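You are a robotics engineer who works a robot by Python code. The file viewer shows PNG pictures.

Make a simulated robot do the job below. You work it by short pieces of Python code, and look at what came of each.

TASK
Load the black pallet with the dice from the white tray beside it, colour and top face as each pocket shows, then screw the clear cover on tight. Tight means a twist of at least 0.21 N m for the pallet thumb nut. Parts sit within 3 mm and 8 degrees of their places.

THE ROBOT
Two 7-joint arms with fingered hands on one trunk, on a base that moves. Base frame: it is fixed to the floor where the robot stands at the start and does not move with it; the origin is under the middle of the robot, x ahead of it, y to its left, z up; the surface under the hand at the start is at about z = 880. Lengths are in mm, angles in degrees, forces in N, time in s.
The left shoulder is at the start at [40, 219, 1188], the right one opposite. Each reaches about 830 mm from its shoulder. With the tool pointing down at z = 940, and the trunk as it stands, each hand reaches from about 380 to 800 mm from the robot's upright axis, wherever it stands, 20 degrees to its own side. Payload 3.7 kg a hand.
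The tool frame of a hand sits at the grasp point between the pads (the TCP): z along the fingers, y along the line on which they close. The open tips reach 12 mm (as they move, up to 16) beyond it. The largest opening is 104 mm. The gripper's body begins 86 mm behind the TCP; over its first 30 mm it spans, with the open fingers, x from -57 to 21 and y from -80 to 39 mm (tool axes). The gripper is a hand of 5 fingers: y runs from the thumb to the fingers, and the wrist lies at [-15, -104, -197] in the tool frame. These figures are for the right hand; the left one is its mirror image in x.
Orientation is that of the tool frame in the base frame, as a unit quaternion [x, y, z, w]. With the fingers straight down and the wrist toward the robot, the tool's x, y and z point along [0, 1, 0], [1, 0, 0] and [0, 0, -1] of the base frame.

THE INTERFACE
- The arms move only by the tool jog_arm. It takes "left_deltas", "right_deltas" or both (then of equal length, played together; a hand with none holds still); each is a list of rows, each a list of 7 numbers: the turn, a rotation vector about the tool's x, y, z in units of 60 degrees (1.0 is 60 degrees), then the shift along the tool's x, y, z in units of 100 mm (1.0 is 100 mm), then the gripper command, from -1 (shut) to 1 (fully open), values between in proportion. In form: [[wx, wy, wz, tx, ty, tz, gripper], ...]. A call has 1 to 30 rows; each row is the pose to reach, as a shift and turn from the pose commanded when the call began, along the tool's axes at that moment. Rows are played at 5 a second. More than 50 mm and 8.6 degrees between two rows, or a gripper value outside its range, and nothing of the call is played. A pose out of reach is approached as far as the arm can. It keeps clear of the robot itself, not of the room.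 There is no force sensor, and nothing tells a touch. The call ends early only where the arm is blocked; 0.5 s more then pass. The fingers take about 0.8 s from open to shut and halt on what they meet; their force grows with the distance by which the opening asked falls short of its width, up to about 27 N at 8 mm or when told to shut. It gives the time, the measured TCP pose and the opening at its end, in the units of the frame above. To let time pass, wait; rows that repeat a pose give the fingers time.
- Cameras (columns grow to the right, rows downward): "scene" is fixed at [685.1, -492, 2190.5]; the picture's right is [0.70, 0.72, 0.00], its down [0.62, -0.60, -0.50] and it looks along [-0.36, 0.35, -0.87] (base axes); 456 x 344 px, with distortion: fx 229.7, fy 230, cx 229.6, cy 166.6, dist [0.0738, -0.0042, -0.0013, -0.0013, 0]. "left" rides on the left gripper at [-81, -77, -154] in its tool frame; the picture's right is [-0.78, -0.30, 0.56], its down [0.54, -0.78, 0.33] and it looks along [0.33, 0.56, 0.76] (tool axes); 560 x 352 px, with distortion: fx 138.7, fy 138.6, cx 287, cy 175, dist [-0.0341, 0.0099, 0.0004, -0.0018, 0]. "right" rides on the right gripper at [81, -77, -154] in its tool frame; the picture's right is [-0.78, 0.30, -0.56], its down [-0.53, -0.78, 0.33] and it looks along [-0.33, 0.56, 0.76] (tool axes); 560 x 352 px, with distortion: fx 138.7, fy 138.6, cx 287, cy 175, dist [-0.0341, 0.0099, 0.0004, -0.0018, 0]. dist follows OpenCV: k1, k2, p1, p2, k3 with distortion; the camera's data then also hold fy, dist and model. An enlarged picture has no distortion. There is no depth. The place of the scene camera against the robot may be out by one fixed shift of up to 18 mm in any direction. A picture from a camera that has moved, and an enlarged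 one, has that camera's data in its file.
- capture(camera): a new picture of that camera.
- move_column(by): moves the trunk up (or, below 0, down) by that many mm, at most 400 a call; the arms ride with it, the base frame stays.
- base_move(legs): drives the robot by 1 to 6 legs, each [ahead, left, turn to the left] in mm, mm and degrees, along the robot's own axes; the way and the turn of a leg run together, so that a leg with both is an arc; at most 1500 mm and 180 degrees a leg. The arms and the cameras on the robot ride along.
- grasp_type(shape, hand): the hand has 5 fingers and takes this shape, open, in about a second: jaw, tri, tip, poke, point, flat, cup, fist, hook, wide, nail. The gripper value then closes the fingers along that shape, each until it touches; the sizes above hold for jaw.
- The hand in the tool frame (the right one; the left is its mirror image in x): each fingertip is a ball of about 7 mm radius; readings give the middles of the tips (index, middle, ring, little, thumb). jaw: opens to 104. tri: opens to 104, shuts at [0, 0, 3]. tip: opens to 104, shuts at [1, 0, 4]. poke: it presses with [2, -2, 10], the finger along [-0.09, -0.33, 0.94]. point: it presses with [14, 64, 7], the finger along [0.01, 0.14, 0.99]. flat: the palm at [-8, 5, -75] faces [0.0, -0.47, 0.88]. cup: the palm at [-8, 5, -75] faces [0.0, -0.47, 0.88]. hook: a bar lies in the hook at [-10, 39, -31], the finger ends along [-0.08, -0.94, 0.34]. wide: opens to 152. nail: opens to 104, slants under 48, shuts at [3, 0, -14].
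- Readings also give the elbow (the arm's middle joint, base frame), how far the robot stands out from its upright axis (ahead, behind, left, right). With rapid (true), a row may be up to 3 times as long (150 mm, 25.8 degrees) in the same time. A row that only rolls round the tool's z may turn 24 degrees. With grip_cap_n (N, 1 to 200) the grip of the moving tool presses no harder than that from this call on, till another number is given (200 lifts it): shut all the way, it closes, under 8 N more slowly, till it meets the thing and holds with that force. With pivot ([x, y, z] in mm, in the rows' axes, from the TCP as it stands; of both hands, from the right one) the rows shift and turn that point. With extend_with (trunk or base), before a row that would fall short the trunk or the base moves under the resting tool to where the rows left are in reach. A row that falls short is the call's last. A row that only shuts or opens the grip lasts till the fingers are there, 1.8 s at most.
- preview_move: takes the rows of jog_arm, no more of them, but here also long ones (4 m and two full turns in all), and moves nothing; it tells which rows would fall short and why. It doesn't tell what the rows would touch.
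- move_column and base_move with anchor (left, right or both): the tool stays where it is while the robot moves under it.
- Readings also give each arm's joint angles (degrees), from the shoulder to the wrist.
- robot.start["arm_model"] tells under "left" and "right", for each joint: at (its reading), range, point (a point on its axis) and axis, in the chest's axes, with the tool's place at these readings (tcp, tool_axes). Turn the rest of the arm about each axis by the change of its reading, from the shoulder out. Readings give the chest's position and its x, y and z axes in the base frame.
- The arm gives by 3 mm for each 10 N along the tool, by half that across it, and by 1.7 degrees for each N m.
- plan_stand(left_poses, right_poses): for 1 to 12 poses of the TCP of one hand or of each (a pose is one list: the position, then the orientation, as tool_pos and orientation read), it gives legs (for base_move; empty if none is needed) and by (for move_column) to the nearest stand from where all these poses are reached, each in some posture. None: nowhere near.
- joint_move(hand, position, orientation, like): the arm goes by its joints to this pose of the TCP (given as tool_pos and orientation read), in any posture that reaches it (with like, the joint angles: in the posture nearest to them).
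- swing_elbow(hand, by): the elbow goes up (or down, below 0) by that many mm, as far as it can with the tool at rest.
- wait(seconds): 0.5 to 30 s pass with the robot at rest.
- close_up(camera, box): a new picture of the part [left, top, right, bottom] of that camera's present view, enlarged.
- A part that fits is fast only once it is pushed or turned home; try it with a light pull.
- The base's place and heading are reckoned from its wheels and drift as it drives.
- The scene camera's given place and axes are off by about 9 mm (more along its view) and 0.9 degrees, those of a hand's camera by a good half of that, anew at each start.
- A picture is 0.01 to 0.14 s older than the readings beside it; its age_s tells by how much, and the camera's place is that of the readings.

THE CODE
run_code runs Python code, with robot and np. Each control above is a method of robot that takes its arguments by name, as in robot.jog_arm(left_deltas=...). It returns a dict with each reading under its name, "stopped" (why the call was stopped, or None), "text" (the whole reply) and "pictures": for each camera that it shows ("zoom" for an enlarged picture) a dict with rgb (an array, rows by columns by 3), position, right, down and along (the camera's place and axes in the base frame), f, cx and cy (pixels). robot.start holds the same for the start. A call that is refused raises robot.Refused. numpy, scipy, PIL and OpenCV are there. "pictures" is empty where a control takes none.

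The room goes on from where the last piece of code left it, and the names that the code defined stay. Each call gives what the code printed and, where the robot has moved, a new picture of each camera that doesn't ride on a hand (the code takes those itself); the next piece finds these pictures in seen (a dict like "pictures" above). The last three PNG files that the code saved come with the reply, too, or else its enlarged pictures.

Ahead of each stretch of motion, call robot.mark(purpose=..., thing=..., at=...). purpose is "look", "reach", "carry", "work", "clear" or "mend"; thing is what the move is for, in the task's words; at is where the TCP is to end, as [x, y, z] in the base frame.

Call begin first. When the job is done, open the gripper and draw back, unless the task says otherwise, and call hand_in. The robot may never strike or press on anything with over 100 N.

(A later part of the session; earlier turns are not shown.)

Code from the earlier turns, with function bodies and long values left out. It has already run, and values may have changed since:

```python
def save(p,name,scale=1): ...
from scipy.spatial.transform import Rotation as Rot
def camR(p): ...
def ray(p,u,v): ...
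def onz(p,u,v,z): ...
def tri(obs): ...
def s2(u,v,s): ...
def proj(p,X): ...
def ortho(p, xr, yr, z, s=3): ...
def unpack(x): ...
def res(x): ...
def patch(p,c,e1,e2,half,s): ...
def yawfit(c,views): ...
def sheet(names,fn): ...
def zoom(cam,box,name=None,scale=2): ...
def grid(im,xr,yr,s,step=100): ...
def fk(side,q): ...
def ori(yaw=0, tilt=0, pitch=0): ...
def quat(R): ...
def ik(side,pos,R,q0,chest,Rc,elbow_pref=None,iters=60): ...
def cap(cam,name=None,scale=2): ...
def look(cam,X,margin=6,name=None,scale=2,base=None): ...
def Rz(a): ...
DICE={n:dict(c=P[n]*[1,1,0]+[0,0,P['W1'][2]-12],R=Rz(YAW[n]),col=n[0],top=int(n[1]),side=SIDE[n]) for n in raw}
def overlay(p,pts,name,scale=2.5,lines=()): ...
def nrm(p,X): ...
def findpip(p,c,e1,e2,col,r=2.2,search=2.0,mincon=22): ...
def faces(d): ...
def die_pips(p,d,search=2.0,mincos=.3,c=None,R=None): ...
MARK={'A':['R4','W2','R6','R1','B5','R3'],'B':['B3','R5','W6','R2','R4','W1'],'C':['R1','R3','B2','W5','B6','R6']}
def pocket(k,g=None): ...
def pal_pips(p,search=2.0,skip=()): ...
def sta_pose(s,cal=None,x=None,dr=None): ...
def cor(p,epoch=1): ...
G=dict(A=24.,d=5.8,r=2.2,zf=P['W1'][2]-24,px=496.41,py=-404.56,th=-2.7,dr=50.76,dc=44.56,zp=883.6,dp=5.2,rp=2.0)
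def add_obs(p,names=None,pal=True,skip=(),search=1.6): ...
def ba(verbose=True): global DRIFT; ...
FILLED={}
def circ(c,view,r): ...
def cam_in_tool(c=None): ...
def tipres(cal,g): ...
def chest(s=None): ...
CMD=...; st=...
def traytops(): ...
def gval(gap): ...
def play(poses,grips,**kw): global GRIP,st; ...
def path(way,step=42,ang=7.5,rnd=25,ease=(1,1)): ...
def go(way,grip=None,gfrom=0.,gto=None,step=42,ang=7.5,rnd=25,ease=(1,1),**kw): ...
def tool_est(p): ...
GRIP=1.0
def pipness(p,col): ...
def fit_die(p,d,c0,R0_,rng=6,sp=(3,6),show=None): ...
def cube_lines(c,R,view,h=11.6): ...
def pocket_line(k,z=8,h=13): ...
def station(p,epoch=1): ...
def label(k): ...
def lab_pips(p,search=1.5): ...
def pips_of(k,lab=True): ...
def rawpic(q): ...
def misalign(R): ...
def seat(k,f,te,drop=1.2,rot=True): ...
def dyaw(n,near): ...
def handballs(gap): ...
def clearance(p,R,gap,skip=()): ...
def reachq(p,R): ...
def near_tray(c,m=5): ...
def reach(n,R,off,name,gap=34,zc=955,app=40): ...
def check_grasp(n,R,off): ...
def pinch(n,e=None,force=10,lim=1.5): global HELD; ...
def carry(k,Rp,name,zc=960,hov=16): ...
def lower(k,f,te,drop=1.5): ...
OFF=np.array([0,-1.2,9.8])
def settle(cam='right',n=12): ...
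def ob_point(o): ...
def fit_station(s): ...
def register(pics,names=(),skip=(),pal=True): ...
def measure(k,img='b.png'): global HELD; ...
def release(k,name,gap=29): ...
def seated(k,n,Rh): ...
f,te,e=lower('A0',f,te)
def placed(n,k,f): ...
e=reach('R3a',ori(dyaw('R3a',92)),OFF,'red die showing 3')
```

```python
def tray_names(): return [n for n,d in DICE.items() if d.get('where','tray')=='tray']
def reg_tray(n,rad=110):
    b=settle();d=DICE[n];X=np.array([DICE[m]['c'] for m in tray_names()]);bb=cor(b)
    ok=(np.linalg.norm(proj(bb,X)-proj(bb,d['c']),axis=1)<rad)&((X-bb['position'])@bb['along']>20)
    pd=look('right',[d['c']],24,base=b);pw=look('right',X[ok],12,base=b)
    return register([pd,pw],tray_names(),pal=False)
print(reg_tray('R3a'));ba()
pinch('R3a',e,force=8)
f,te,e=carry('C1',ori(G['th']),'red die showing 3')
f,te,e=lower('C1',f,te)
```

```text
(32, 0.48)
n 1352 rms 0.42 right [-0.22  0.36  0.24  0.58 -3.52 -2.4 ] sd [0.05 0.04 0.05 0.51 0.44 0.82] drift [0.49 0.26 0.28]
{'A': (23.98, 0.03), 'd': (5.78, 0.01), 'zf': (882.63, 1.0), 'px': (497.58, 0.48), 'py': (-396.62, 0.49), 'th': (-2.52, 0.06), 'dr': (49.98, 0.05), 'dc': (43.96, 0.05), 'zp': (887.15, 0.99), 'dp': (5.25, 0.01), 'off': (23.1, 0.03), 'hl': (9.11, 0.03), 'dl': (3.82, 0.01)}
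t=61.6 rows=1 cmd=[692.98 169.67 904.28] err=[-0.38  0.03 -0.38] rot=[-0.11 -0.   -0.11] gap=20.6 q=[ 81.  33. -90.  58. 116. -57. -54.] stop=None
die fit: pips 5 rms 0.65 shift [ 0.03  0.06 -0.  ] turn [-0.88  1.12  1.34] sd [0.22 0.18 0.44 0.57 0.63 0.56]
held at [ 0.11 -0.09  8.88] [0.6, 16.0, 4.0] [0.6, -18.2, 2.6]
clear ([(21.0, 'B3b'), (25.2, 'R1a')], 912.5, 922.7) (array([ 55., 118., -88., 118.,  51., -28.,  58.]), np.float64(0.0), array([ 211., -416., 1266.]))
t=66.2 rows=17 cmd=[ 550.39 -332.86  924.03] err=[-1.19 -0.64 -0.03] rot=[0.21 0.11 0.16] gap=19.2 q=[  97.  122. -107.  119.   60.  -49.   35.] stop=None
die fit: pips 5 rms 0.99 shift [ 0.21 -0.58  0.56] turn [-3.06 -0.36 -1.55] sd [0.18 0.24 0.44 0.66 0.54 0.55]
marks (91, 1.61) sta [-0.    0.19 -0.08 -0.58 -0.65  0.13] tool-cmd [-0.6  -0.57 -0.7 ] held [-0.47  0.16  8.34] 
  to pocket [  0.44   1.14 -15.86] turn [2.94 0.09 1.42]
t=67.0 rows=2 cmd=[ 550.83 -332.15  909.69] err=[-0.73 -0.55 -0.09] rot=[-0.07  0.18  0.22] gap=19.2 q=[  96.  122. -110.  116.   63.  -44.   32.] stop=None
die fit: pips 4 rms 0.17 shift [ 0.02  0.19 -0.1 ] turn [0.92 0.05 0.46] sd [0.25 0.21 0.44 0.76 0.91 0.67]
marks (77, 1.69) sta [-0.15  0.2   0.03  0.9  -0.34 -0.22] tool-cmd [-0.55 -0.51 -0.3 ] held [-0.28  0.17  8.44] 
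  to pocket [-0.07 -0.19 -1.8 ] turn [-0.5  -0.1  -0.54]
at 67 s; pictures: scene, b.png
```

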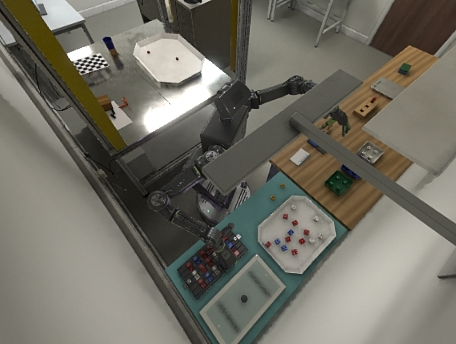

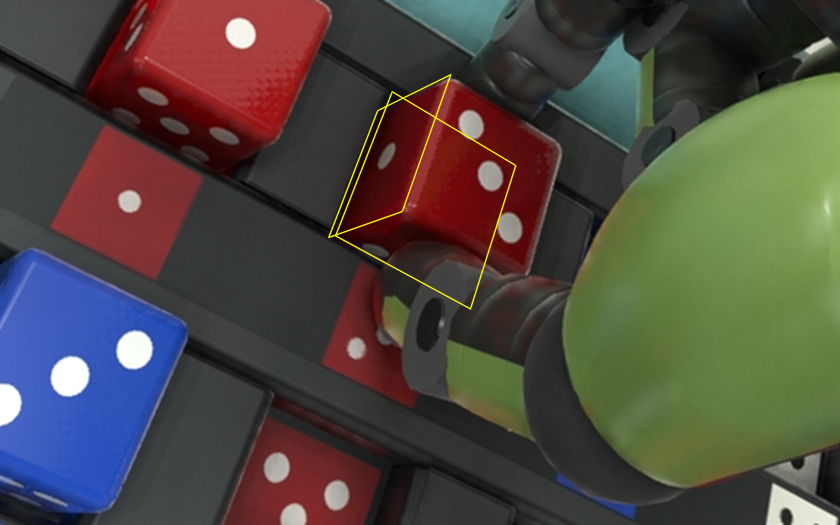

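```python
def cycle(n,yaw,k,name,pyaw=0,gap=34):
    e=reach(n,ori(dyaw(n,yaw)),OFF,name,gap)
    assert np.abs(e).max()<4
    print('tray marks',reg_tray(n));ba(False)
    pinch(n,e,force=8)
    f,te,e=carry(k,ori(G['th']+pyaw),name)
    assert np.abs(e[:2]).max()<5 and 11<-e[2]<22
    f,te,e=lower(k,f,te)
    assert np.abs(e[:2]).max()<1.6 and -e[2]<4.5
    release(k,name);ba(False)
release('C1','red die showing 3');ba(False)
cycle('W2a',8,'A1','white die showing 2')
```

```text
t=68.1 rows=1 cmd=[ 550.83 -332.15  909.69] err=[-0.33 -0.35 -0.29] rot=[-0.15  0.11  0.05] gap=28.9 q=[  96.  122. -110.  116.   63.  -44.   32.] stop=None
[0.2, 21.6, 4.2] [0.3, -22.3, 3.0]
die fit: pips 5 rms 0.14 shift [-0.27  0.03 -0.09] turn [-0.55 -0.16  0.5 ] sd [0.18 0.2  0.41 0.66 0.7  0.49]
marks (51, 0.75) seated off [ 0.27 -0.03  0.09] turn [ 0.55  0.16 -0.5 ]
R3a in C1 shows R 3 wanted R3
clear ([(39.1, 'W5'), (52.7, 'R3c')], 907.0, 917.0) (array([ 74.,  29., -80.,  72.,  43., -69.,  65.]), np.float64(0.0), array([ 499., -121., 1118.]))
t=72.4 rows=16 cmd=[735.42 169.43 904.46] err=[ 0.08 -1.53 -0.96] rot=[ 0.25 -0.06 -0.1 ] gap=34.1 q=[  88.   30. -103.   74.   55.  -61.   74.] stop=None
die fit: pips 6 rms 0.58 shift [ 0.08 -0.91  1.26] turn [-0.19 -0.13 -0.06] sd [0.18 0.15 0.38 0.47 0.5  0.43]
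tool-cmd [ 1.32 -2.82 -1.13] die off aim (tool axes) [ 2.05 -0.97 -2.4 ] turn [ 0.14 -0.13 -0.06]
tray marks (38, 0.61)
t=73.9 rows=2 cmd=[734.15 171.32 906.86] err=[ 0.25 -1.02 -0.46] rot=[ 0.16  0.01 -0.1 ] gap=19.1 q=[  88.   30. -102.   74.   55.  -61.   74.] stop=None
die fit: pips 5 rms 0.17 shift [-1.38  1.02  0.7 ] turn [ 0.2  -1.34  0.63] sd [0.2  0.15 0.41 0.49 0.54 0.46]
held at [-0.09 -1.86 10.35] [0.0, 14.7, 3.8] [0.1, -20.1, 2.5]
clear ([(25.2, 'B3b'), (25.2, 'R4a')], 913.0, 923.0) (array([ 52., 133., -97., 131.,  40., -20.,  66.]), np.float64(0.0), array([ 146., -399., 1310.]))
t=78.2 rows=17 cmd=[ 452.52 -328.26  925.77] err=[-2.32  0.56  2.43] rot=[-0.05  0.07 -0.08] gap=18.1 q=[  96.  141. -106.  132.   64.  -51.   26.] stop=None
die fit: pips 5 rms 0.14 shift [ 1.11 -0.07 -0.67] turn [ 0.67  1.31 -0.98] sd [0.18 0.18 0.42 0.54 0.57 0.51]
marks (78, 0.88) sta [-0.07 -0.11 -0.03  0.87  0.52  0.22] tool-cmd [-2.21  0.39  2.11] held [-0.1  -0.73 10.99] 
  to pocket [  1.09  -0.31 -17.44] turn [-0.6  -1.29  1.02]
t=79.3 rows=3 cmd=[ 453.61 -328.55  909.82] err=[-1.41  0.25  0.78] rot=[ 0.04  0.15 -0.21] gap=17.7 q=[  96.  140. -110.  131.   62.  -49.   25.] stop=None
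die fit: pips 4 rms 0.07 shift [-0.79  0.19  0.17] turn [0.84 0.29 0.15] sd [0.23 0.2  0.42 0.79 0.94 0.66]
marks (60, 1.07) sta [ 0.02 -0.08 -0.01  0.43  1.34  0.02] tool-cmd [-0.69  0.3   0.98] held [ 0.06 -1.54 10.84] 
  to pocket [-0.69 -0.11 -0.54] turn [-1.45 -1.74  0.03]
t=80.6 rows=1 cmd=[ 453.61 -328.55  909.82] err=[-0.91  0.25  1.28] rot=[-0.04  0.07 -0.21] gap=29.1 q=[  96.  140. -109.  131.   62.  -49.   25.] stop=None
[1.0, 21.8, 3.5] [0.4, -23.2, 3.2]
die fit: pips 4 rms 0.03 shift [ 0.65 -0.07 -0.41] turn [0.82 0.04 0.28] sd [0.21 0.2  0.41 0.72 0.84 0.59]
marks (55, 0.73) seated off [-0.65  0.07  0.41] turn [-0.82 -0.04 -0.28]
W2a in A1 shows W 2 wanted W2
at 81 s; pictures: scene, a.png, b.png, c.png
```

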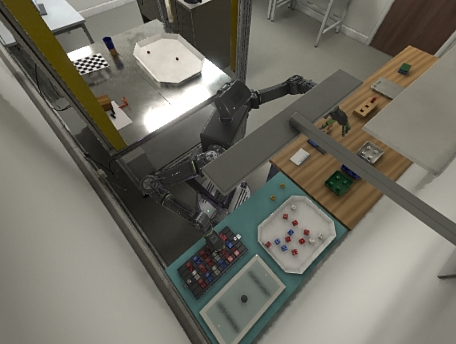

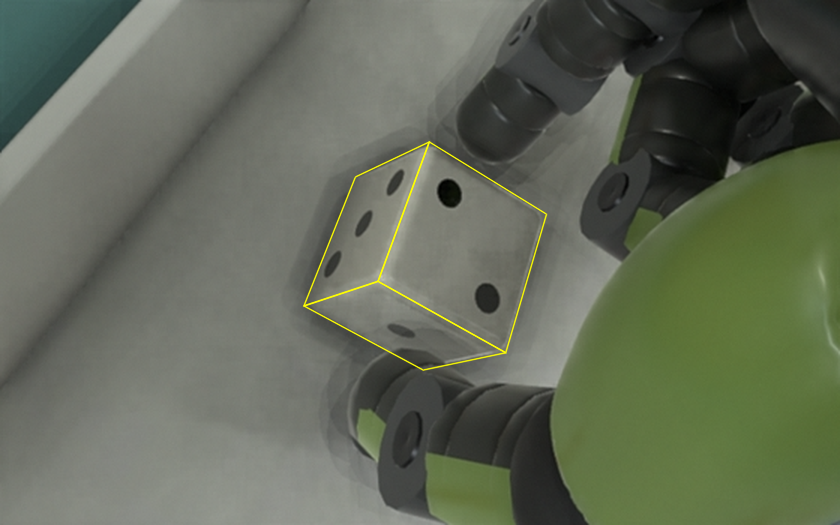

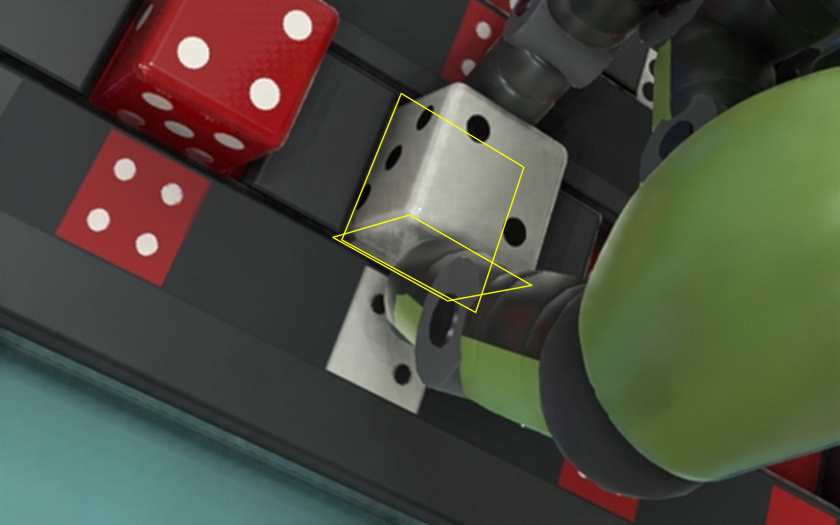

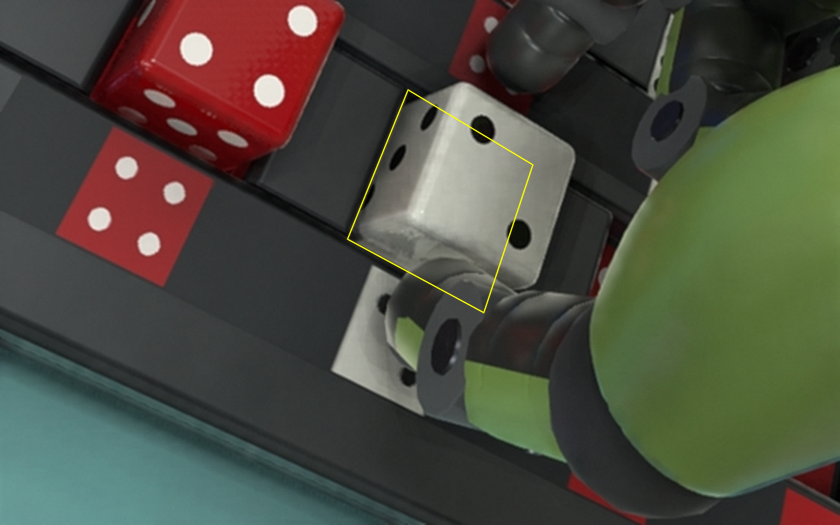

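```python
STUD={'L':np.array([496.3,-245.5,932.]),'R':np.array([483.,-546.,932.])}
def studclear(p,R,gap=30):
    B=handballs(gap);X=p+B[:,:3]@R.T;out={}
    for k,s in STUD.items():
        r=np.linalg.norm(X[:,:2]-s[:2],axis=1)
        d1=np.hypot(np.maximum(r-4,0),np.maximum(X[:,2]-s[2],0));d2=np.hypot(np.maximum(r-10,0),np.maximum(X[:,2]-s[2]+18,0))
        out[k]=round(float((np.minimum(d1,d2)-B[:,3]).min()),1)
    return out
for k in('A5','B5','C5'): print(k,studclear(pocket(k)+[0,0,22],ori(G['th'])),reachq(pocket(k)+[0,0,22],ori(G['th'])))
cycle('R3c',33,'A5','red die showing 3')
```

```text
A5 {'L': 230.7, 'R': 6.0} (array([  87.,  138., -106.,   96.,  105.,  -37.,  -25.]), np.float64(0.0), array([  79., -409., 1196.]))
B5 {'L': 210.6, 'R': 6.5} (array([  91.,  130., -106.,   90.,  101.,  -40.,  -20.]), np.float64(0.0), array([ 120., -421., 1181.]))
C5 {'L': 200.1, 'R': 29.2} (array([  93.,  122., -107.,   83.,  101.,  -40.,  -18.]), np.float64(0.0), array([ 167., -428., 1177.]))
clear ([(14.5, 'W2b'), (21.5, 'W5')], 907.2, 917.2) (array([ 70.,  48., -75.,  80.,  61., -53.,  27.]), np.float64(0.0), array([ 476., -228., 1120.]))
t=84.8 rows=15 cmd=[742.06  66.9  904.69] err=[-0.76 -0.2   0.61] rot=[ 0.    0.   -0.06] gap=31.9 q=[  90.   49. -106.   82.   71.  -42.   35.] stop=None
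die fit: pips 9 rms 0.31 shift [0.5  1.14 1.11] turn [0.12 0.03 0.01] sd [0.2  0.05 0.3  0.18 0.2  0.15]
tool-cmd [0.38 0.25 1.94] die off aim (tool axes) [0.7  0.57 0.83] turn [-0.06 -0.1  -0.04]
tray marks (45, 0.6)
t=86.1 rows=1 cmd=[742.06  66.9  904.69] err=[-0.66  0.1   0.51] rot=[ 0.    0.   -0.06] gap=17.9 q=[  90.   49. -106.   82.   71.  -42.   35.] stop=None
die fit: pips 8 rms 0.18 shift [0.38 1.24 1.23] turn [ 0.17 -0.62  0.48] sd [0.22 0.06 0.32 0.19 0.2  0.15]
held at [ 0.82 -0.89 10.24] [-0.8, 15.2, 3.7] [-0.2, -19.1, 3.5]
clear ([(153.9, 'W2a'), (162.6, 'R3a')], 913.4, 923.3) (array([  87.,  138., -105.,   96.,  105.,  -39.,  -24.]), np.float64(0.0), array([  81., -407., 1192.]))
t=91.2 rows=19 cmd=[ 443.39 -505.07  925.67] err=[ 0.91 -0.33 -0.47] rot=[-0.11 -0.09 -0.17] gap=17.9 q=[ 103.  141. -100.   97.   91.  -55.  -19.] stop=None
die fit: pips 8 rms 0.15 shift [0.06 0.46 0.35] turn [ 0.41  0.4  -0.7 ] sd [0.15 0.17 0.32 0.21 0.19 0.16]
marks (96, 0.46) sta [-0.14  0.01 -0.02 -0.8  -0.57 -0.27] tool-cmd [ 1.12  0.35 -1.03] held [ 1.28 -0.85  9.89] 
  to pocket [ -1.19  -0.76 -15.31] turn [-0.12 -0.4   0.85]
t=92.1 rows=2 cmd=[ 442.21 -505.82  911.86] err=[-0.11 -0.08  0.64] rot=[-0.26  0.07 -0.05] gap=17.7 q=[ 104.  142. -102.   96.   91.  -54.  -22.] stop=None
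die fit: pips 8 rms 0.24 shift [ 0.63 -0.21 -0.22] turn [-0.81 -0.34 -0.18] sd [0.15 0.16 0.32 0.2  0.19 0.15]
marks (89, 0.58) sta [-0.08 -0.05 -0.13 -0.01 -0.08  0.39] tool-cmd [ 0.05  0.99 -0.4 ] held [ 1.1  -0.21 10.1 ] 
  to pocket [ 0.45 -0.43 -1.92] turn [ 0.65 -0.06 -0.02]
t=93.4 rows=1 cmd=[ 442.21 -505.82  911.86] err=[-1.01 -0.18  0.04] rot=[-0.18  0.15 -0.05] gap=31.4 q=[ 104.  142. -102.   96.   91.  -54.  -22.] stop=None
[-0.5, 22.5, 4.6] [0.2, -22.8, 2.9]
die fit: pips 8 rms 0.18 shift [-0.62 -0.6  -0.23] turn [ 0.1  -0.05  0.03] sd [0.14 0.16 0.31 0.23 0.22 0.16]
marks (69, 0.6) seated off [0.62 0.6  0.23] turn [-0.1   0.05 -0.03]
R3c in A5 shows R 3 wanted R3
at 93 s; pictures: scene, a.png, b.png, c.png
```

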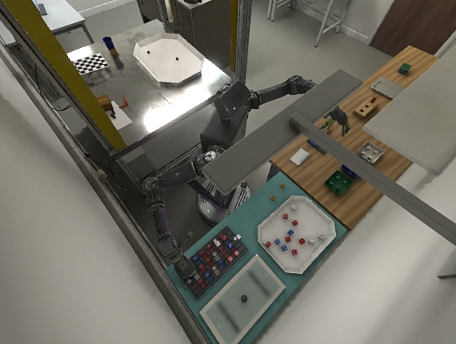

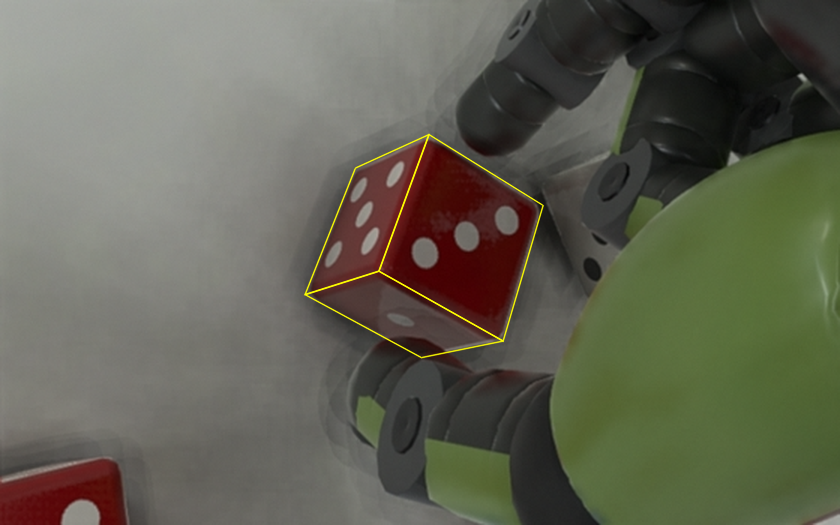

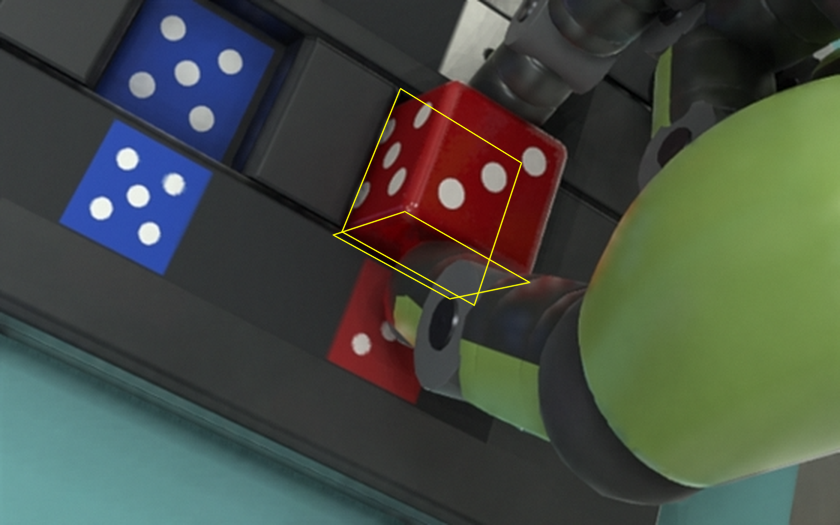

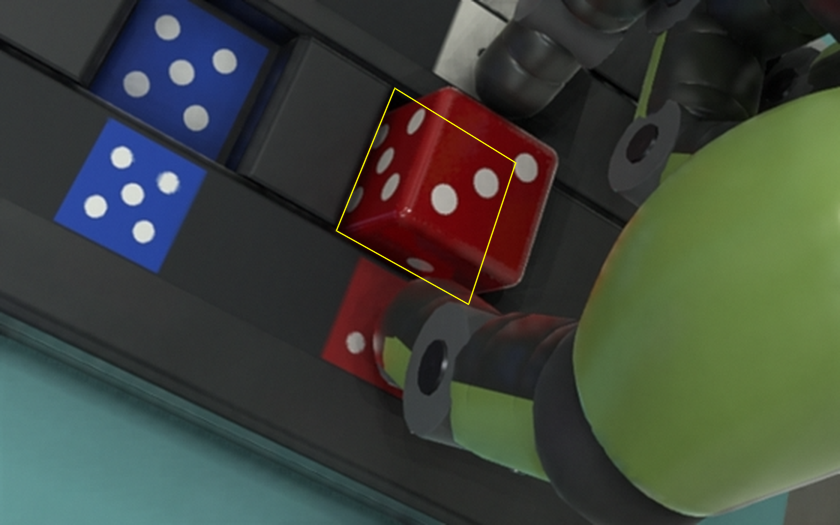

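```python
b=settle();pd=look('right',[pocket('A5')+[0,0,12],label('A5')],20,base=b);q=cor(pd);te,Re=tool_est(q)
def ontool(q,u,v,x):
    o,d=ray(q,u,v);o=Re.T@(o-te);d=Re.T@d;return o+d*(x-o[0])/d[0]
print('mid DIP',ontool(q,*s2(643,147,1.5),-2),'thumb IP',ontool(q,*s2(432,367,1.5),8))
print(st['right_fingertips'])
zh=look('scene',[te,te+Re@[81,-77,-154],te+Re@[-15,-104,-197]],8)
B=handballs(31);qq=cor(zh)
overlay(qq,[],'a.png',2.5,[circ(te+Re@x[:3],qq['position'],x[3]) for x in B[::3]])
look('right',[te+Re@[0,20,0],te+Re@[-20,30,-60],te+Re@[0,-20,0]],10,base=b,name='b.png')
def flip_plan(n,face,k,tp,u=5.):
    d=DICE[n];nn=[d['R'][:,kk]*s for kk,s,val in faces(d) if val==face][0]
    yaw=np.degrees(np.arctan2(nn[1],nn[0]))-90
    R=ori(yaw,tp);tipc=d['c']+u*nn+[0,0,u];gp=tipc-R@[0,-1.2,3.5]
    off=R.T@(d['c']-gp);R2=ori(G['th'],tp-90);pp=pocket(k)+[0,0,13.5]-R2@off
    return R,gp,off,R2,pp
for n,face,k in(('R1b',5,'B1'),('B3a',2,'C2'),('W2b',6,'B2'),('R3b',6,'A2')):
    for tp in(45,50):
        R,gp,off,R2,pp=flip_plan(n,face,k,tp)
        print(n,tp,off,'pick',clearance(gp,R,34,[n]),reachq(gp,R),'\n     place',clearance(pp,R2,29,[n]),studclear(pp,R2),reachq(pp,R2))
```

```text
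mid DIP [ -2.     0.73 -33.04] thumb IP [  8.   -32.54 -14.34]
[[-0.5, 22.5, 4.6], [-7.7, -3.4, -49.5], [-24.6, -5.7, -59.8], [-35.8, -6.9, -64.9], [0.2, -22.8, 2.9]]
R1b 45 [-0.   -1.2  10.57] pick ([(6.5, 'W2b'), (27.6, 'B3a')], 901.5, 915.4) (array([ 77.,  12., -92.,  35.,  34., -97.,  52.]), np.float64(0.0), array([ 486.,  -27., 1118.])) 
     place ([(-0.1, 'R3a'), (0.0, 'W2a')], 907.4, 897.7) {'L': 73.0, 'R': 82.5} (array([ 119.,  137., -118.,   93.,  121.,  -58.,  -14.]), np.float64(0.0), array([ 112., -398., 1073.]))
R1b 50 [ 0.62 -1.2  10.54] pick ([(4.1, 'W2b'), (28.0, 'B3a')], 900.5, 914.3) (array([ 75.,   5., -86.,  22.,  25., -95.,  45.]), np.float64(0.0), array([ 472.,    7., 1108.])) 
     place ([(0.0, 'R3a'), (0.3, 'W2a')], 908.3, 903.0) {'L': 73.0, 'R': 90.4} (array([ 114.,  136., -117.,   97.,  119.,  -53.,  -13.]), np.float64(0.0), array([ 108., -405., 1093.]))
B3a 45 [-0.   -1.2  10.57] pick ([(13.6, 'R3b'), (16.4, 'R1b')], 901.5, 915.4) (array([  85.,   30., -108.,   84.,   42., -101.,   66.]), np.float64(0.0), array([ 504., -126., 1158.])) 
     place ([(30.4, 'R3a'), (52.2, 'R3c')], 907.4, 897.7) {'L': 120.4, 'R': 45.3} (array([ 132.,  129., -120.,   75.,  118.,  -67.,  -17.]), np.float64(0.0), array([ 175., -401., 1056.]))
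B3a 50 [ 0.62 -1.2  10.54] pick ([(9.6, 'R3b'), (16.6, 'R1b')], 900.5, 914.3) (array([  85.,   27., -110.,   81.,   42., -103.,   65.]), np.float64(0.0), array([ 504., -109., 1156.])) 
     place ([(30.4, 'R3a'), (59.2, 'R3c')], 908.3, 903.0) {'L': 120.4, 'R': 53.8} (array([ 127.,  128., -119.,   79.,  116.,  -62.,  -16.]), np.float64(0.0), array([ 168., -407., 1071.]))
W2b 45 [-0.   -1.2  10.57] pick ([(18.3, 'W5'), (28.6, 'R1b')], 901.5, 915.4) (array([ 77.,  -4., -91.,   6.,  32., -81.,  40.]), np.float64(11.1), array([ 452.,   51., 1118.])) 
     place ([(26.7, 'R3c'), (32.5, 'R3a')], 907.4, 897.7) {'L': 116.5, 'R': 42.8} (array([ 124.,  136., -115.,   83.,  120.,  -67.,  -18.]), np.float64(0.0), array([ 127., -396., 1059.]))
W2b 50 [ 0.62 -1.2  10.54] pick ([(14.8, 'W5'), (28.6, 'R1b')], 900.5, 914.3) (array([ 77.,  -4., -98.,   7.,  35., -83.,  39.]), np.float64(22.1), array([ 450.,   53., 1113.])) 
     place ([(32.5, 'R3a'), (32.6, 'W2a')], 908.3, 903.0) {'L': 116.5, 'R': 51.5} (array([ 120.,  135., -114.,   87.,  118.,  -62.,  -17.]), np.float64(0.0), array([ 120., -401., 1074.]))
R3b 45 [-0.   -1.2  10.57] pick ([(21.0, 'W1'), (26.4, 'R6')], 901.5, 915.4) (array([  85.,    9., -112.,   51.,   60., -107.,   73.]), np.float64(0.0), array([ 488.,  -13., 1153.])) 
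     place ([(19.9, 'R3c'), (30.7, 'W2a')], 907.4, 897.7) {'L': 117.3, 'R': 60.0} (array([ 117.,  143., -112.,   89.,  123.,  -67.,  -21.]), np.float64(0.0), array([  81., -387., 1071.]))
R3b 50 [ 0.62 -1.2  10.54] pick ([(19.8, 'W1'), (26.4, 'R6')], 900.5, 914.3) (array([  82.,    6., -110.,   44.,   55., -110.,   66.]), np.float64(0.0), array([ 479.,    6., 1138.])) 
     place ([(27.7, 'R3c'), (30.7, 'W2a')], 908.3, 903.0) {'L': 117.3, 'R': 65.2} (array([ 113.,  142., -112.,   93.,  122.,  -62.,  -21.]), np.float64(0.0), array([  74., -391., 1088.]))
at 93 s; pictures: a.png, b.png
```

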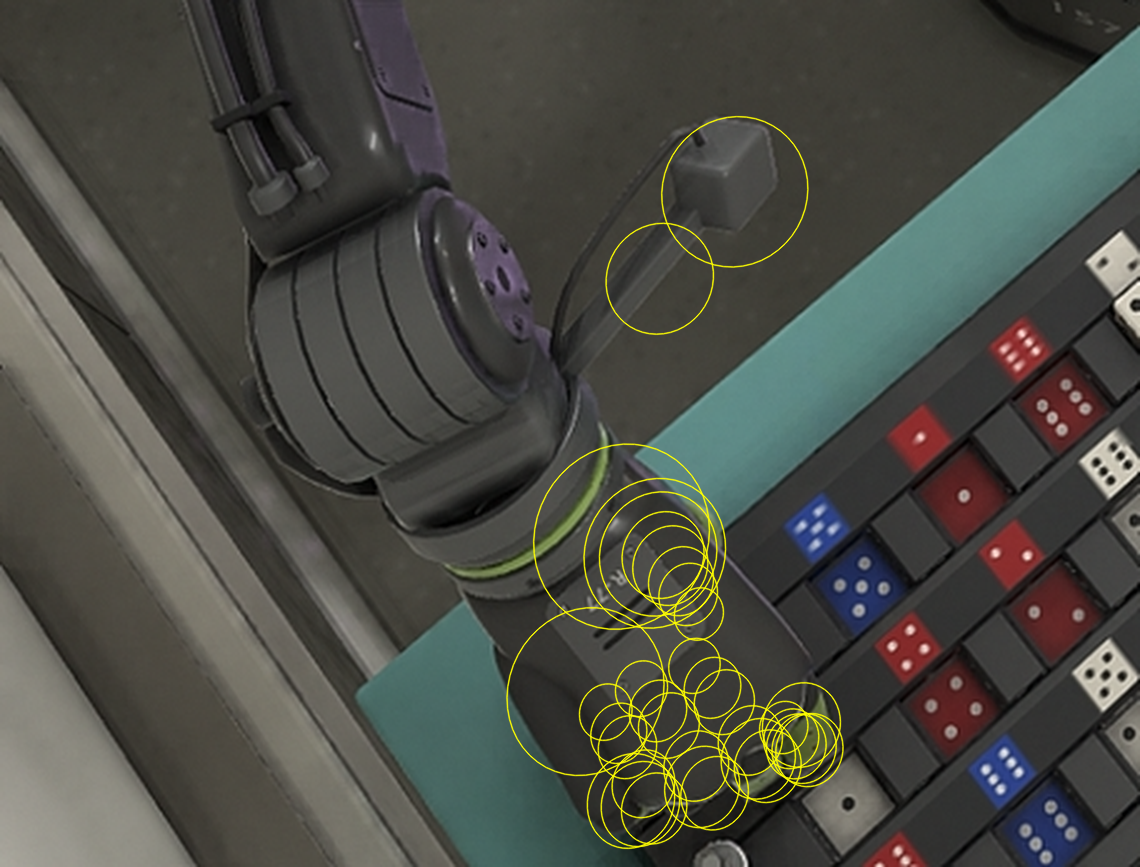

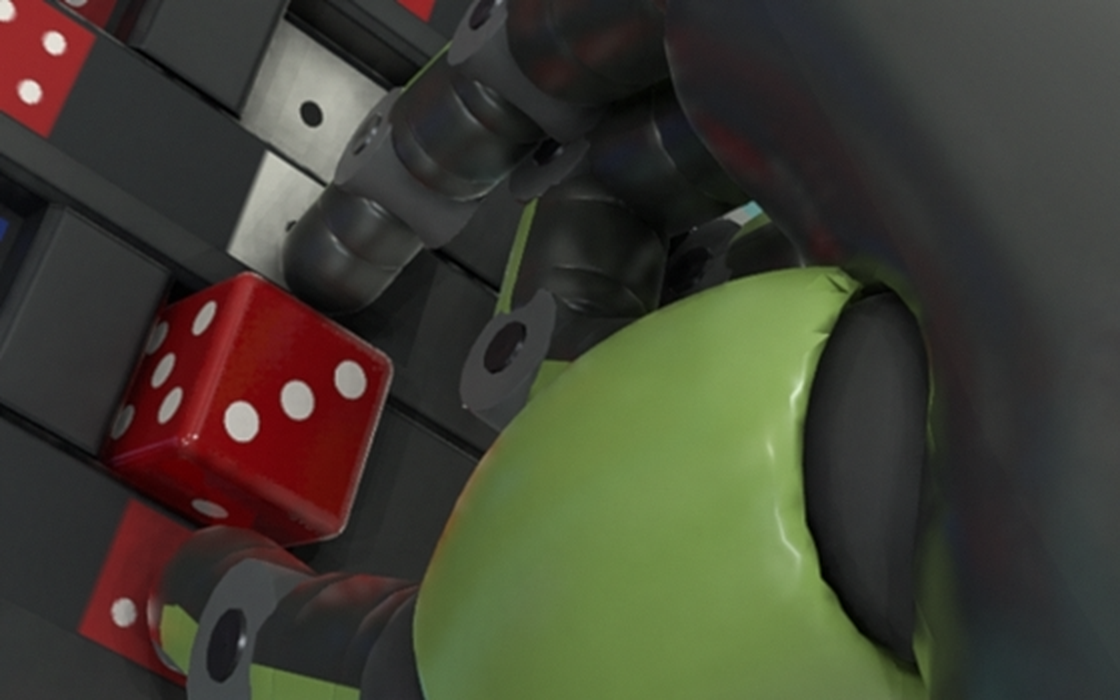

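```python
R,gp,off,R2,pp=flip_plan('R1b',5,'B1',47,u=5.3)
p0,R0_=CMD
rows,us=path([(np.r_[CMD[0][:2],960],CMD[1]),(np.r_[gp[:2],960],R),(gp,R)])
rr=[[float(v) for v in np.r_[np.degrees(Rot.from_matrix(R0_.T@Rr).as_rotvec())/60,R0_.T@(p-p0)/100,GRIP]] for p,Rr in rows]
pv=robot.preview_move(right_deltas=rr);print(len(rr),pv['text'])
if 'every row is in reach' in pv['text']:
    e=reach('R1b',R,off,'red die to be turned to 5',gap=33,zc=960)
    cap('right','b.png')
```

```text
18 every row is in reach
right fingertips at the last pose, as now bent (base frame): [[776.0, 8.0, 900.0], [761.0, 47.0, 942.0], [758.0, 45.0, 962.0], [755.0, 41.0, 973.0], [733.0, 22.0, 901.0]]
clear ([(5.5, 'W2b'), (28.4, 'B3a')], 901.4, 915.2) (array([ 76.,   9., -90.,  30.,  31., -97.,  49.]), np.float64(0.0), array([ 481.,  -15., 1114.]))
t=98.3 rows=18 cmd=[755.69  17.36 902.75] err=[-0.59 -1.66  0.45] rot=[0.14 0.29 0.27] gap=33.9 q=[  81.   12. -106.   38.   47.  -96.   55.] stop=None
die fit: pips 7 rms 0.42 shift [-0.81 -0.1   0.99] turn [ 0.04 -0.07 -0.05] sd [0.06 0.35 0.13 0.25 0.12 0.23]
tool-cmd [-0.31 -1.38  0.85] die off aim (tool axes) [ 0.65 -0.87 -0.89] turn [0.08 0.18 0.35]
at 98 s; pictures: scene, a.png, b.png
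```

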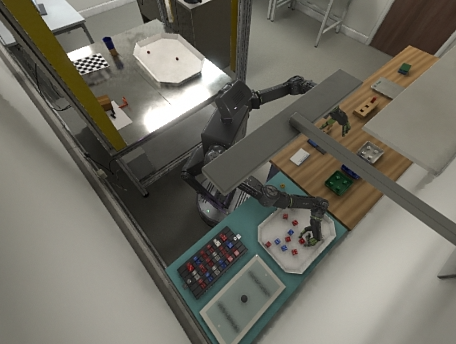

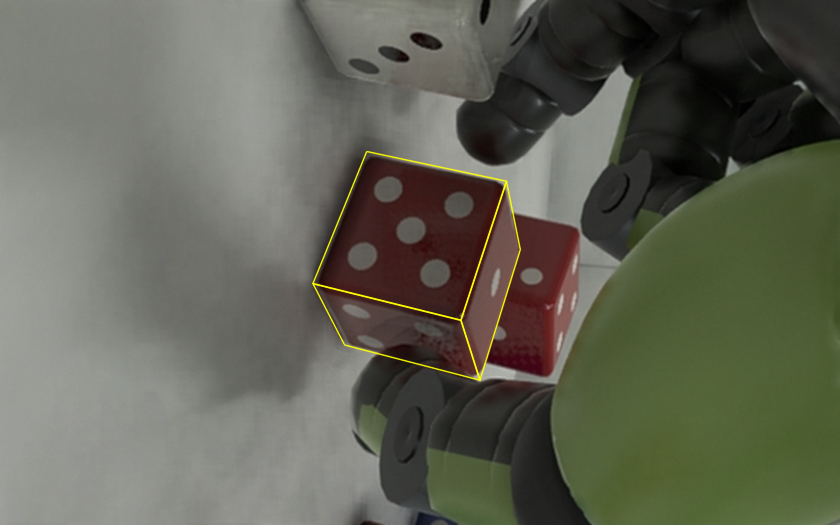

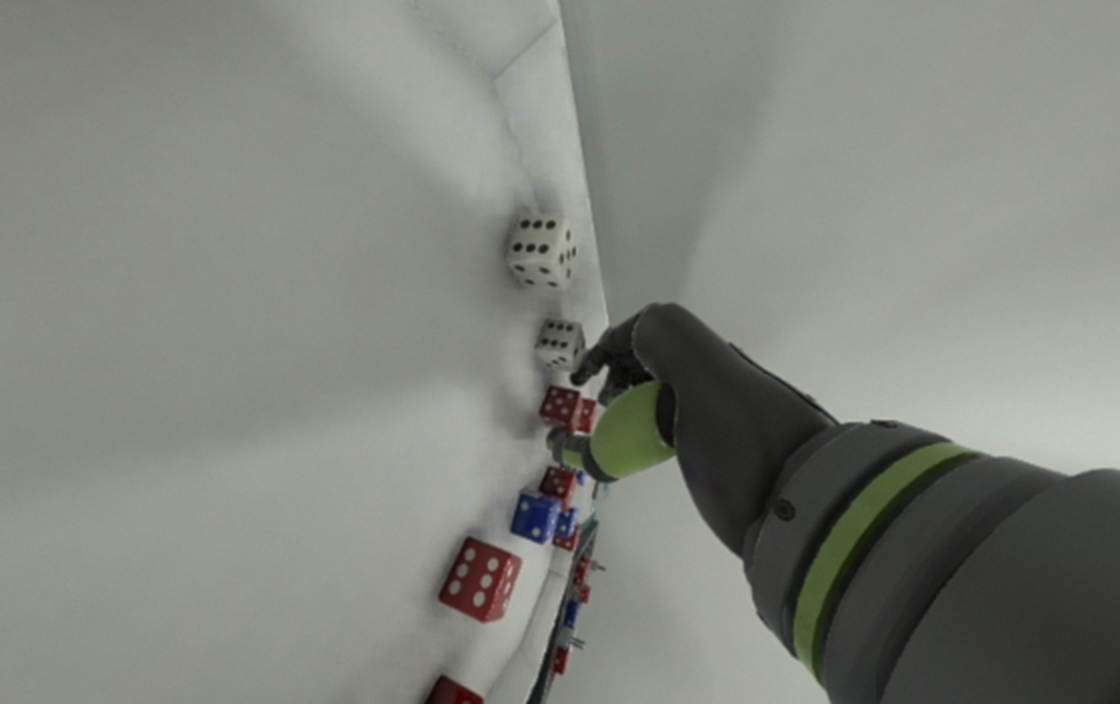

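```python
print('tray marks',reg_tray('R1b'));ba()
side1=look('right',[STUD['L'],STUD['R']],6,name='a.png')
pinch('R1b',e,force=8)
f,te,e=carry('B1',R2,'red die turned to 5',zc=962,hov=18)
cap('right','c.png')
```

```text
tray marks (50, 1.12)
n 2151 rms 0.47 right [-0.21  0.37  0.24  0.7  -3.89 -3.3 ] sd [0.03 0.03 0.03 0.4  0.34 0.51] drift [0.42 0.19 0.29]
{'A': (23.97, 0.02), 'd': (5.78, 0.01), 'zf': (883.73, 0.59), 'px': (497.44, 0.35), 'py': (-396.19, 0.34), 'th': (-2.52, 0.03), 'dr': (49.97, 0.03), 'dc': (43.94, 0.03), 'zp': (888.1, 0.59), 'dp': (5.25, 0.01), 'off': (23.1, 0.02), 'hl': (9.1, 0.02), 'dl': (3.82, 0.01)}
t=99.4 rows=1 cmd=[755.69  17.36 902.75] err=[-0.59 -1.46  0.75] rot=[0.2  0.2  0.29] gap=24.2 q=[  81.   12. -106.   38.   47.  -96.   55.] stop=None
die fit: pips 6 rms 0.62 shift [2.3  0.39 0.66] turn [ 1.26  0.11 -2.32] sd [0.12 0.47 0.18 0.43 0.13 0.4 ]
held at [1.71 0.49 9.16] [0.5, 17.1, 2.9] [-0.4, -17.3, 1.8]
clear ([(-4.1, 'W2a'), (1.2, 'R3a')], 908.0, 900.7) (array([  6., 115., -88.,  95.,  62.,  56.,  80.]), np.float64(0.0), array([ 302., -383., 1305.]))
t=103.7 rows=16 cmd=[ 499.24 -337.7   923.75] err=[-0.84 -0.3   0.15] rot=[ 0.19  0.15 -0.01] gap=23.9 q=[ 112.  137. -115.   98.  124.  -53.  -16.] stop=None
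die fit: pips 6 rms 0.12 shift [ 0.06 -0.35 -0.34] turn [-0.83 -0.12 -0.64] sd [0.27 0.17 0.42 0.41 0.4  0.18]
marks (85, 0.72) sta [ 0.02  0.05  0.09 -0.25  0.08  0.42] tool-cmd [-0.45 -1.02  0.78] held [1.22 0.55 9.19] 
  to pocket [  0.42   1.35 -18.47] turn [0.61 0.01 0.58]
at 104 s; pictures: scene, a.png, b.png, c.png
```

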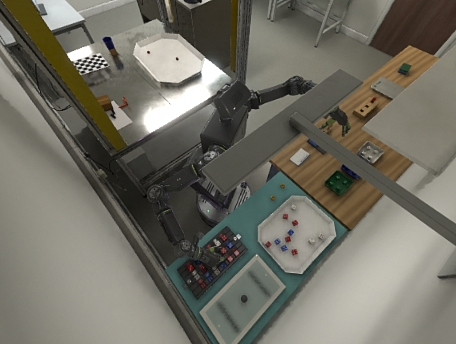

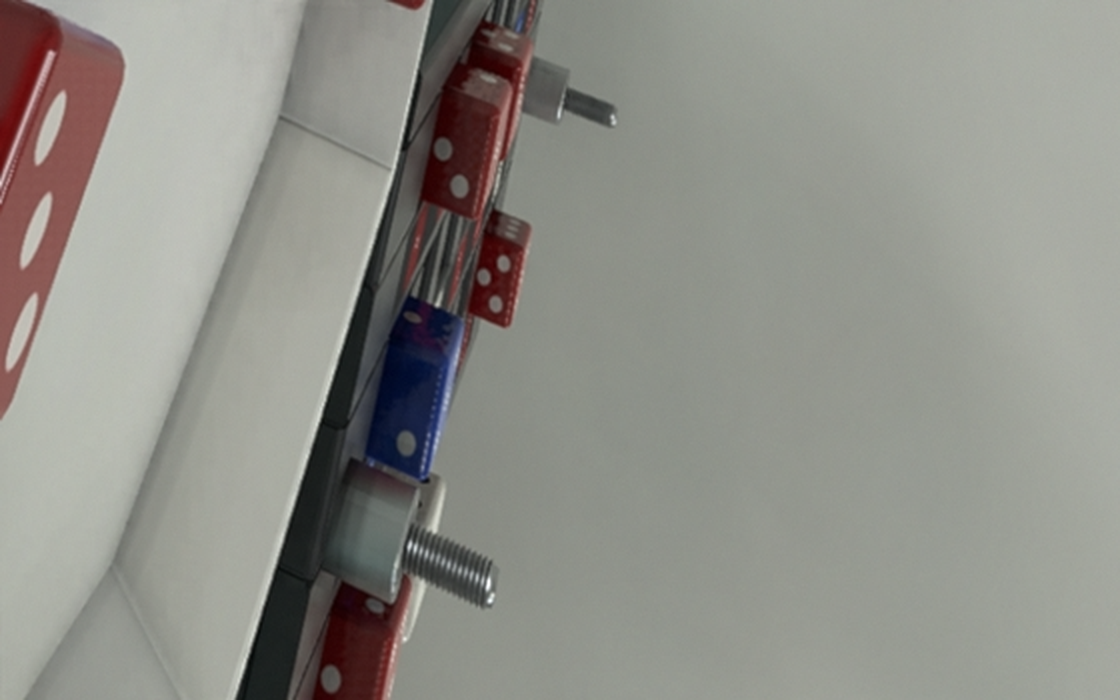

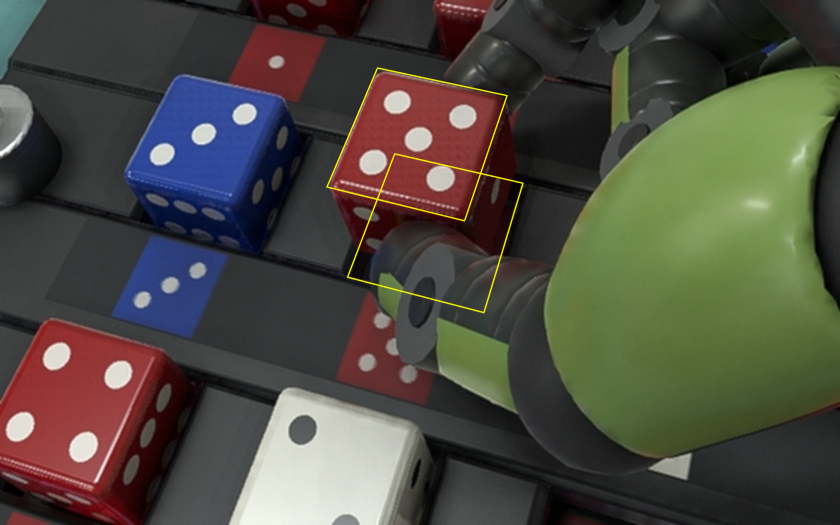

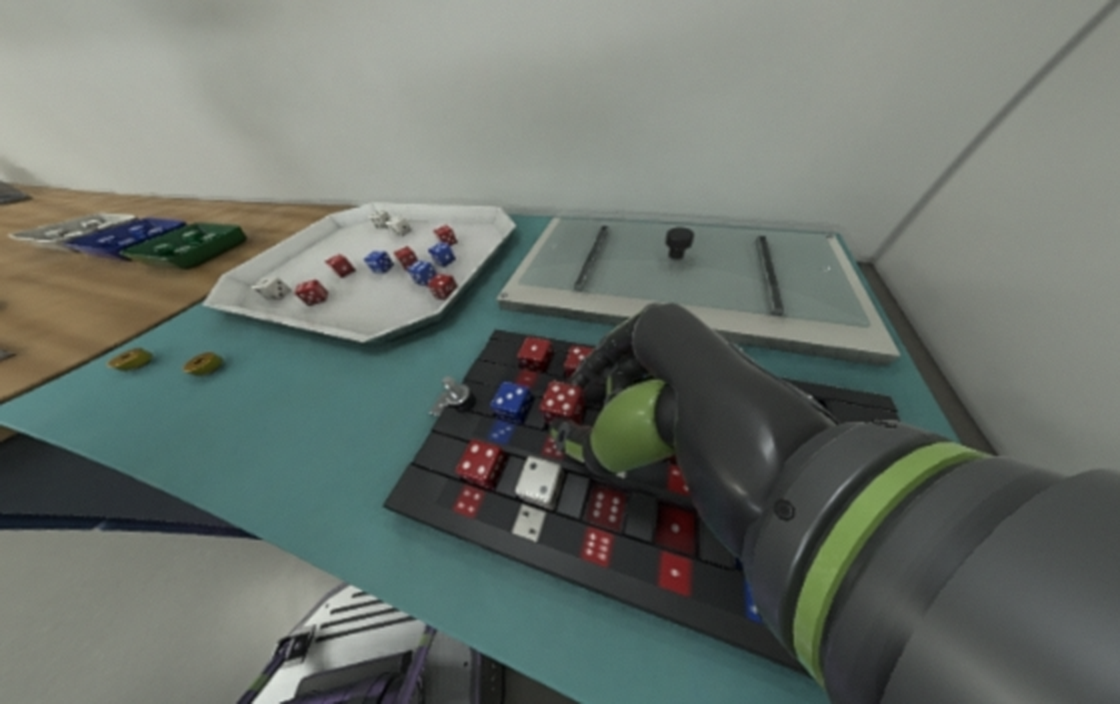

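```python
cv1=dict(knob=zoom('right',[310,100,375,140],'a.png'),left=zoom('right',[245,100,325,160]),right=zoom('right',[370,105,455,185]),nuts=zoom('right',[45,160,125,200],'c.png'),stud=zoom('right',[200,175,260,220]))
f,te,e=lower('B1',f,te)
```

```text
t=104.8 rows=4 cmd=[ 499.73 -336.36  906.78] err=[-1.23 -0.54  2.62] rot=[ 0.28  0.08 -0.19] gap=24.0 q=[ 114.  137. -117.   96.  124.  -52.  -18.] stop=None
die fit: pips 6 rms 0.17 shift [0.32 0.04 0.96] turn [6.7  0.04 0.08] sd [0.26 0.16 0.39 0.43 0.41 0.18]
marks (70, 0.66) sta [ 0.    0.06  0.06  0.18 -0.14 -1.23] tool-cmd [-0.49 -1.21  2.89] held [1.9  0.91 8.53] 
  to pocket [-0.31  0.13 -4.58] turn [-6.16  0.04  0.06]
at 105 s; pictures: scene, a.png, c.png, b.png
```

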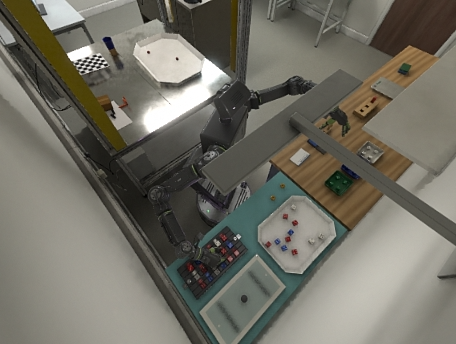

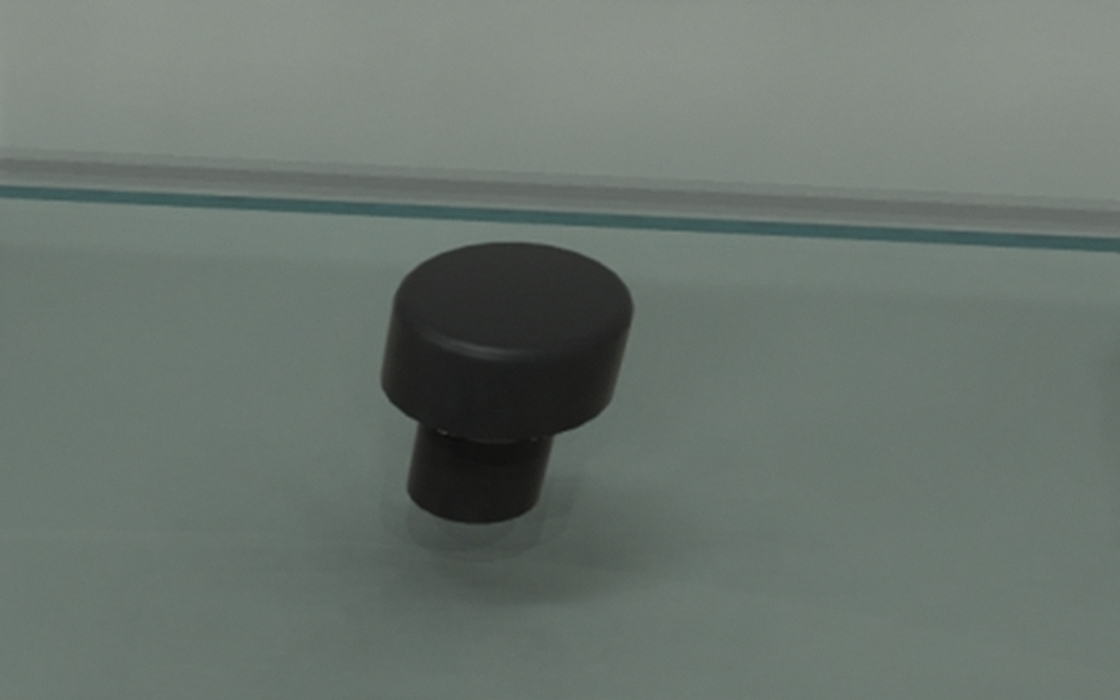

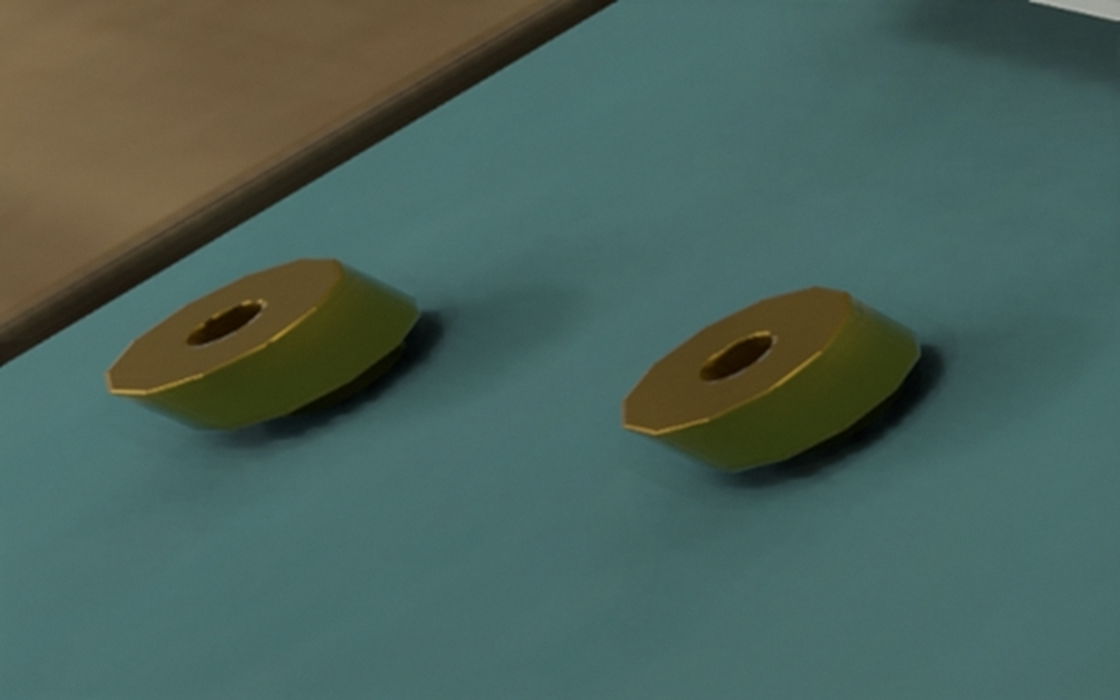

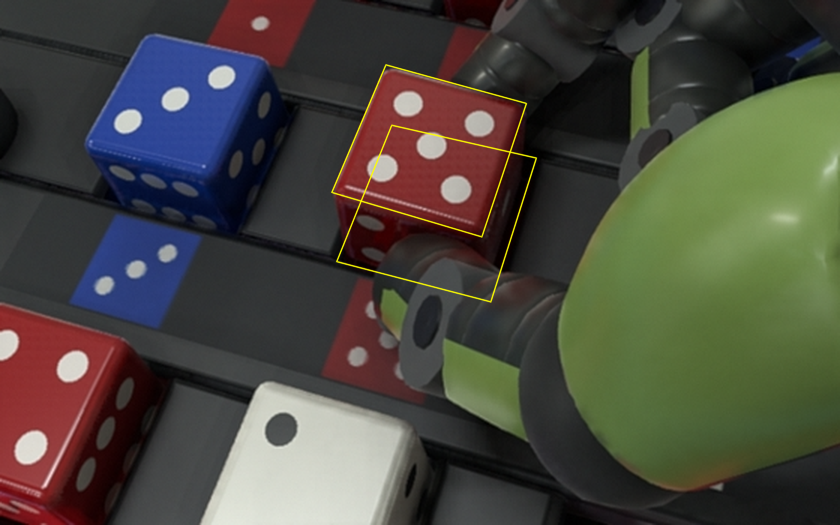

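```python
pp,Rp=seat('B1',f,te,2.4);pp=pp+[0,-.4,0]
robot.mark(purpose='carry',thing='red die turned to 5',at=pp.tolist())
go([(pp,Rp)],step=3,ang=5)
f,te,e=measure('B1')
```

```text
t=105.5 rows=2 cmd=[ 499.43 -336.05  905.34] err=[-0.83 -1.15  4.06] rot=[ 0.31 -0.19 -0.15] gap=25.1 q=[ 110.  137. -116.  101.  119.  -48.  -15.] stop=None
die fit: pips 7 rms 1.22 shift [-0.39 -0.24  1.23] turn [ 3.74  0.46 -0.46] sd [0.22 0.11 0.4  0.38 0.32 0.18]
marks (72, 1.38) sta [ 0.13  0.15  0.07 -1.28 -0.13  1.23] tool-cmd [ 0.12 -0.86  4.32] held [2.43 0.59 7.37] 
  to pocket [-0.23  0.3  -5.07] turn [-3.76 -0.22  0.37]
at 105 s; pictures: scene, b.png
```

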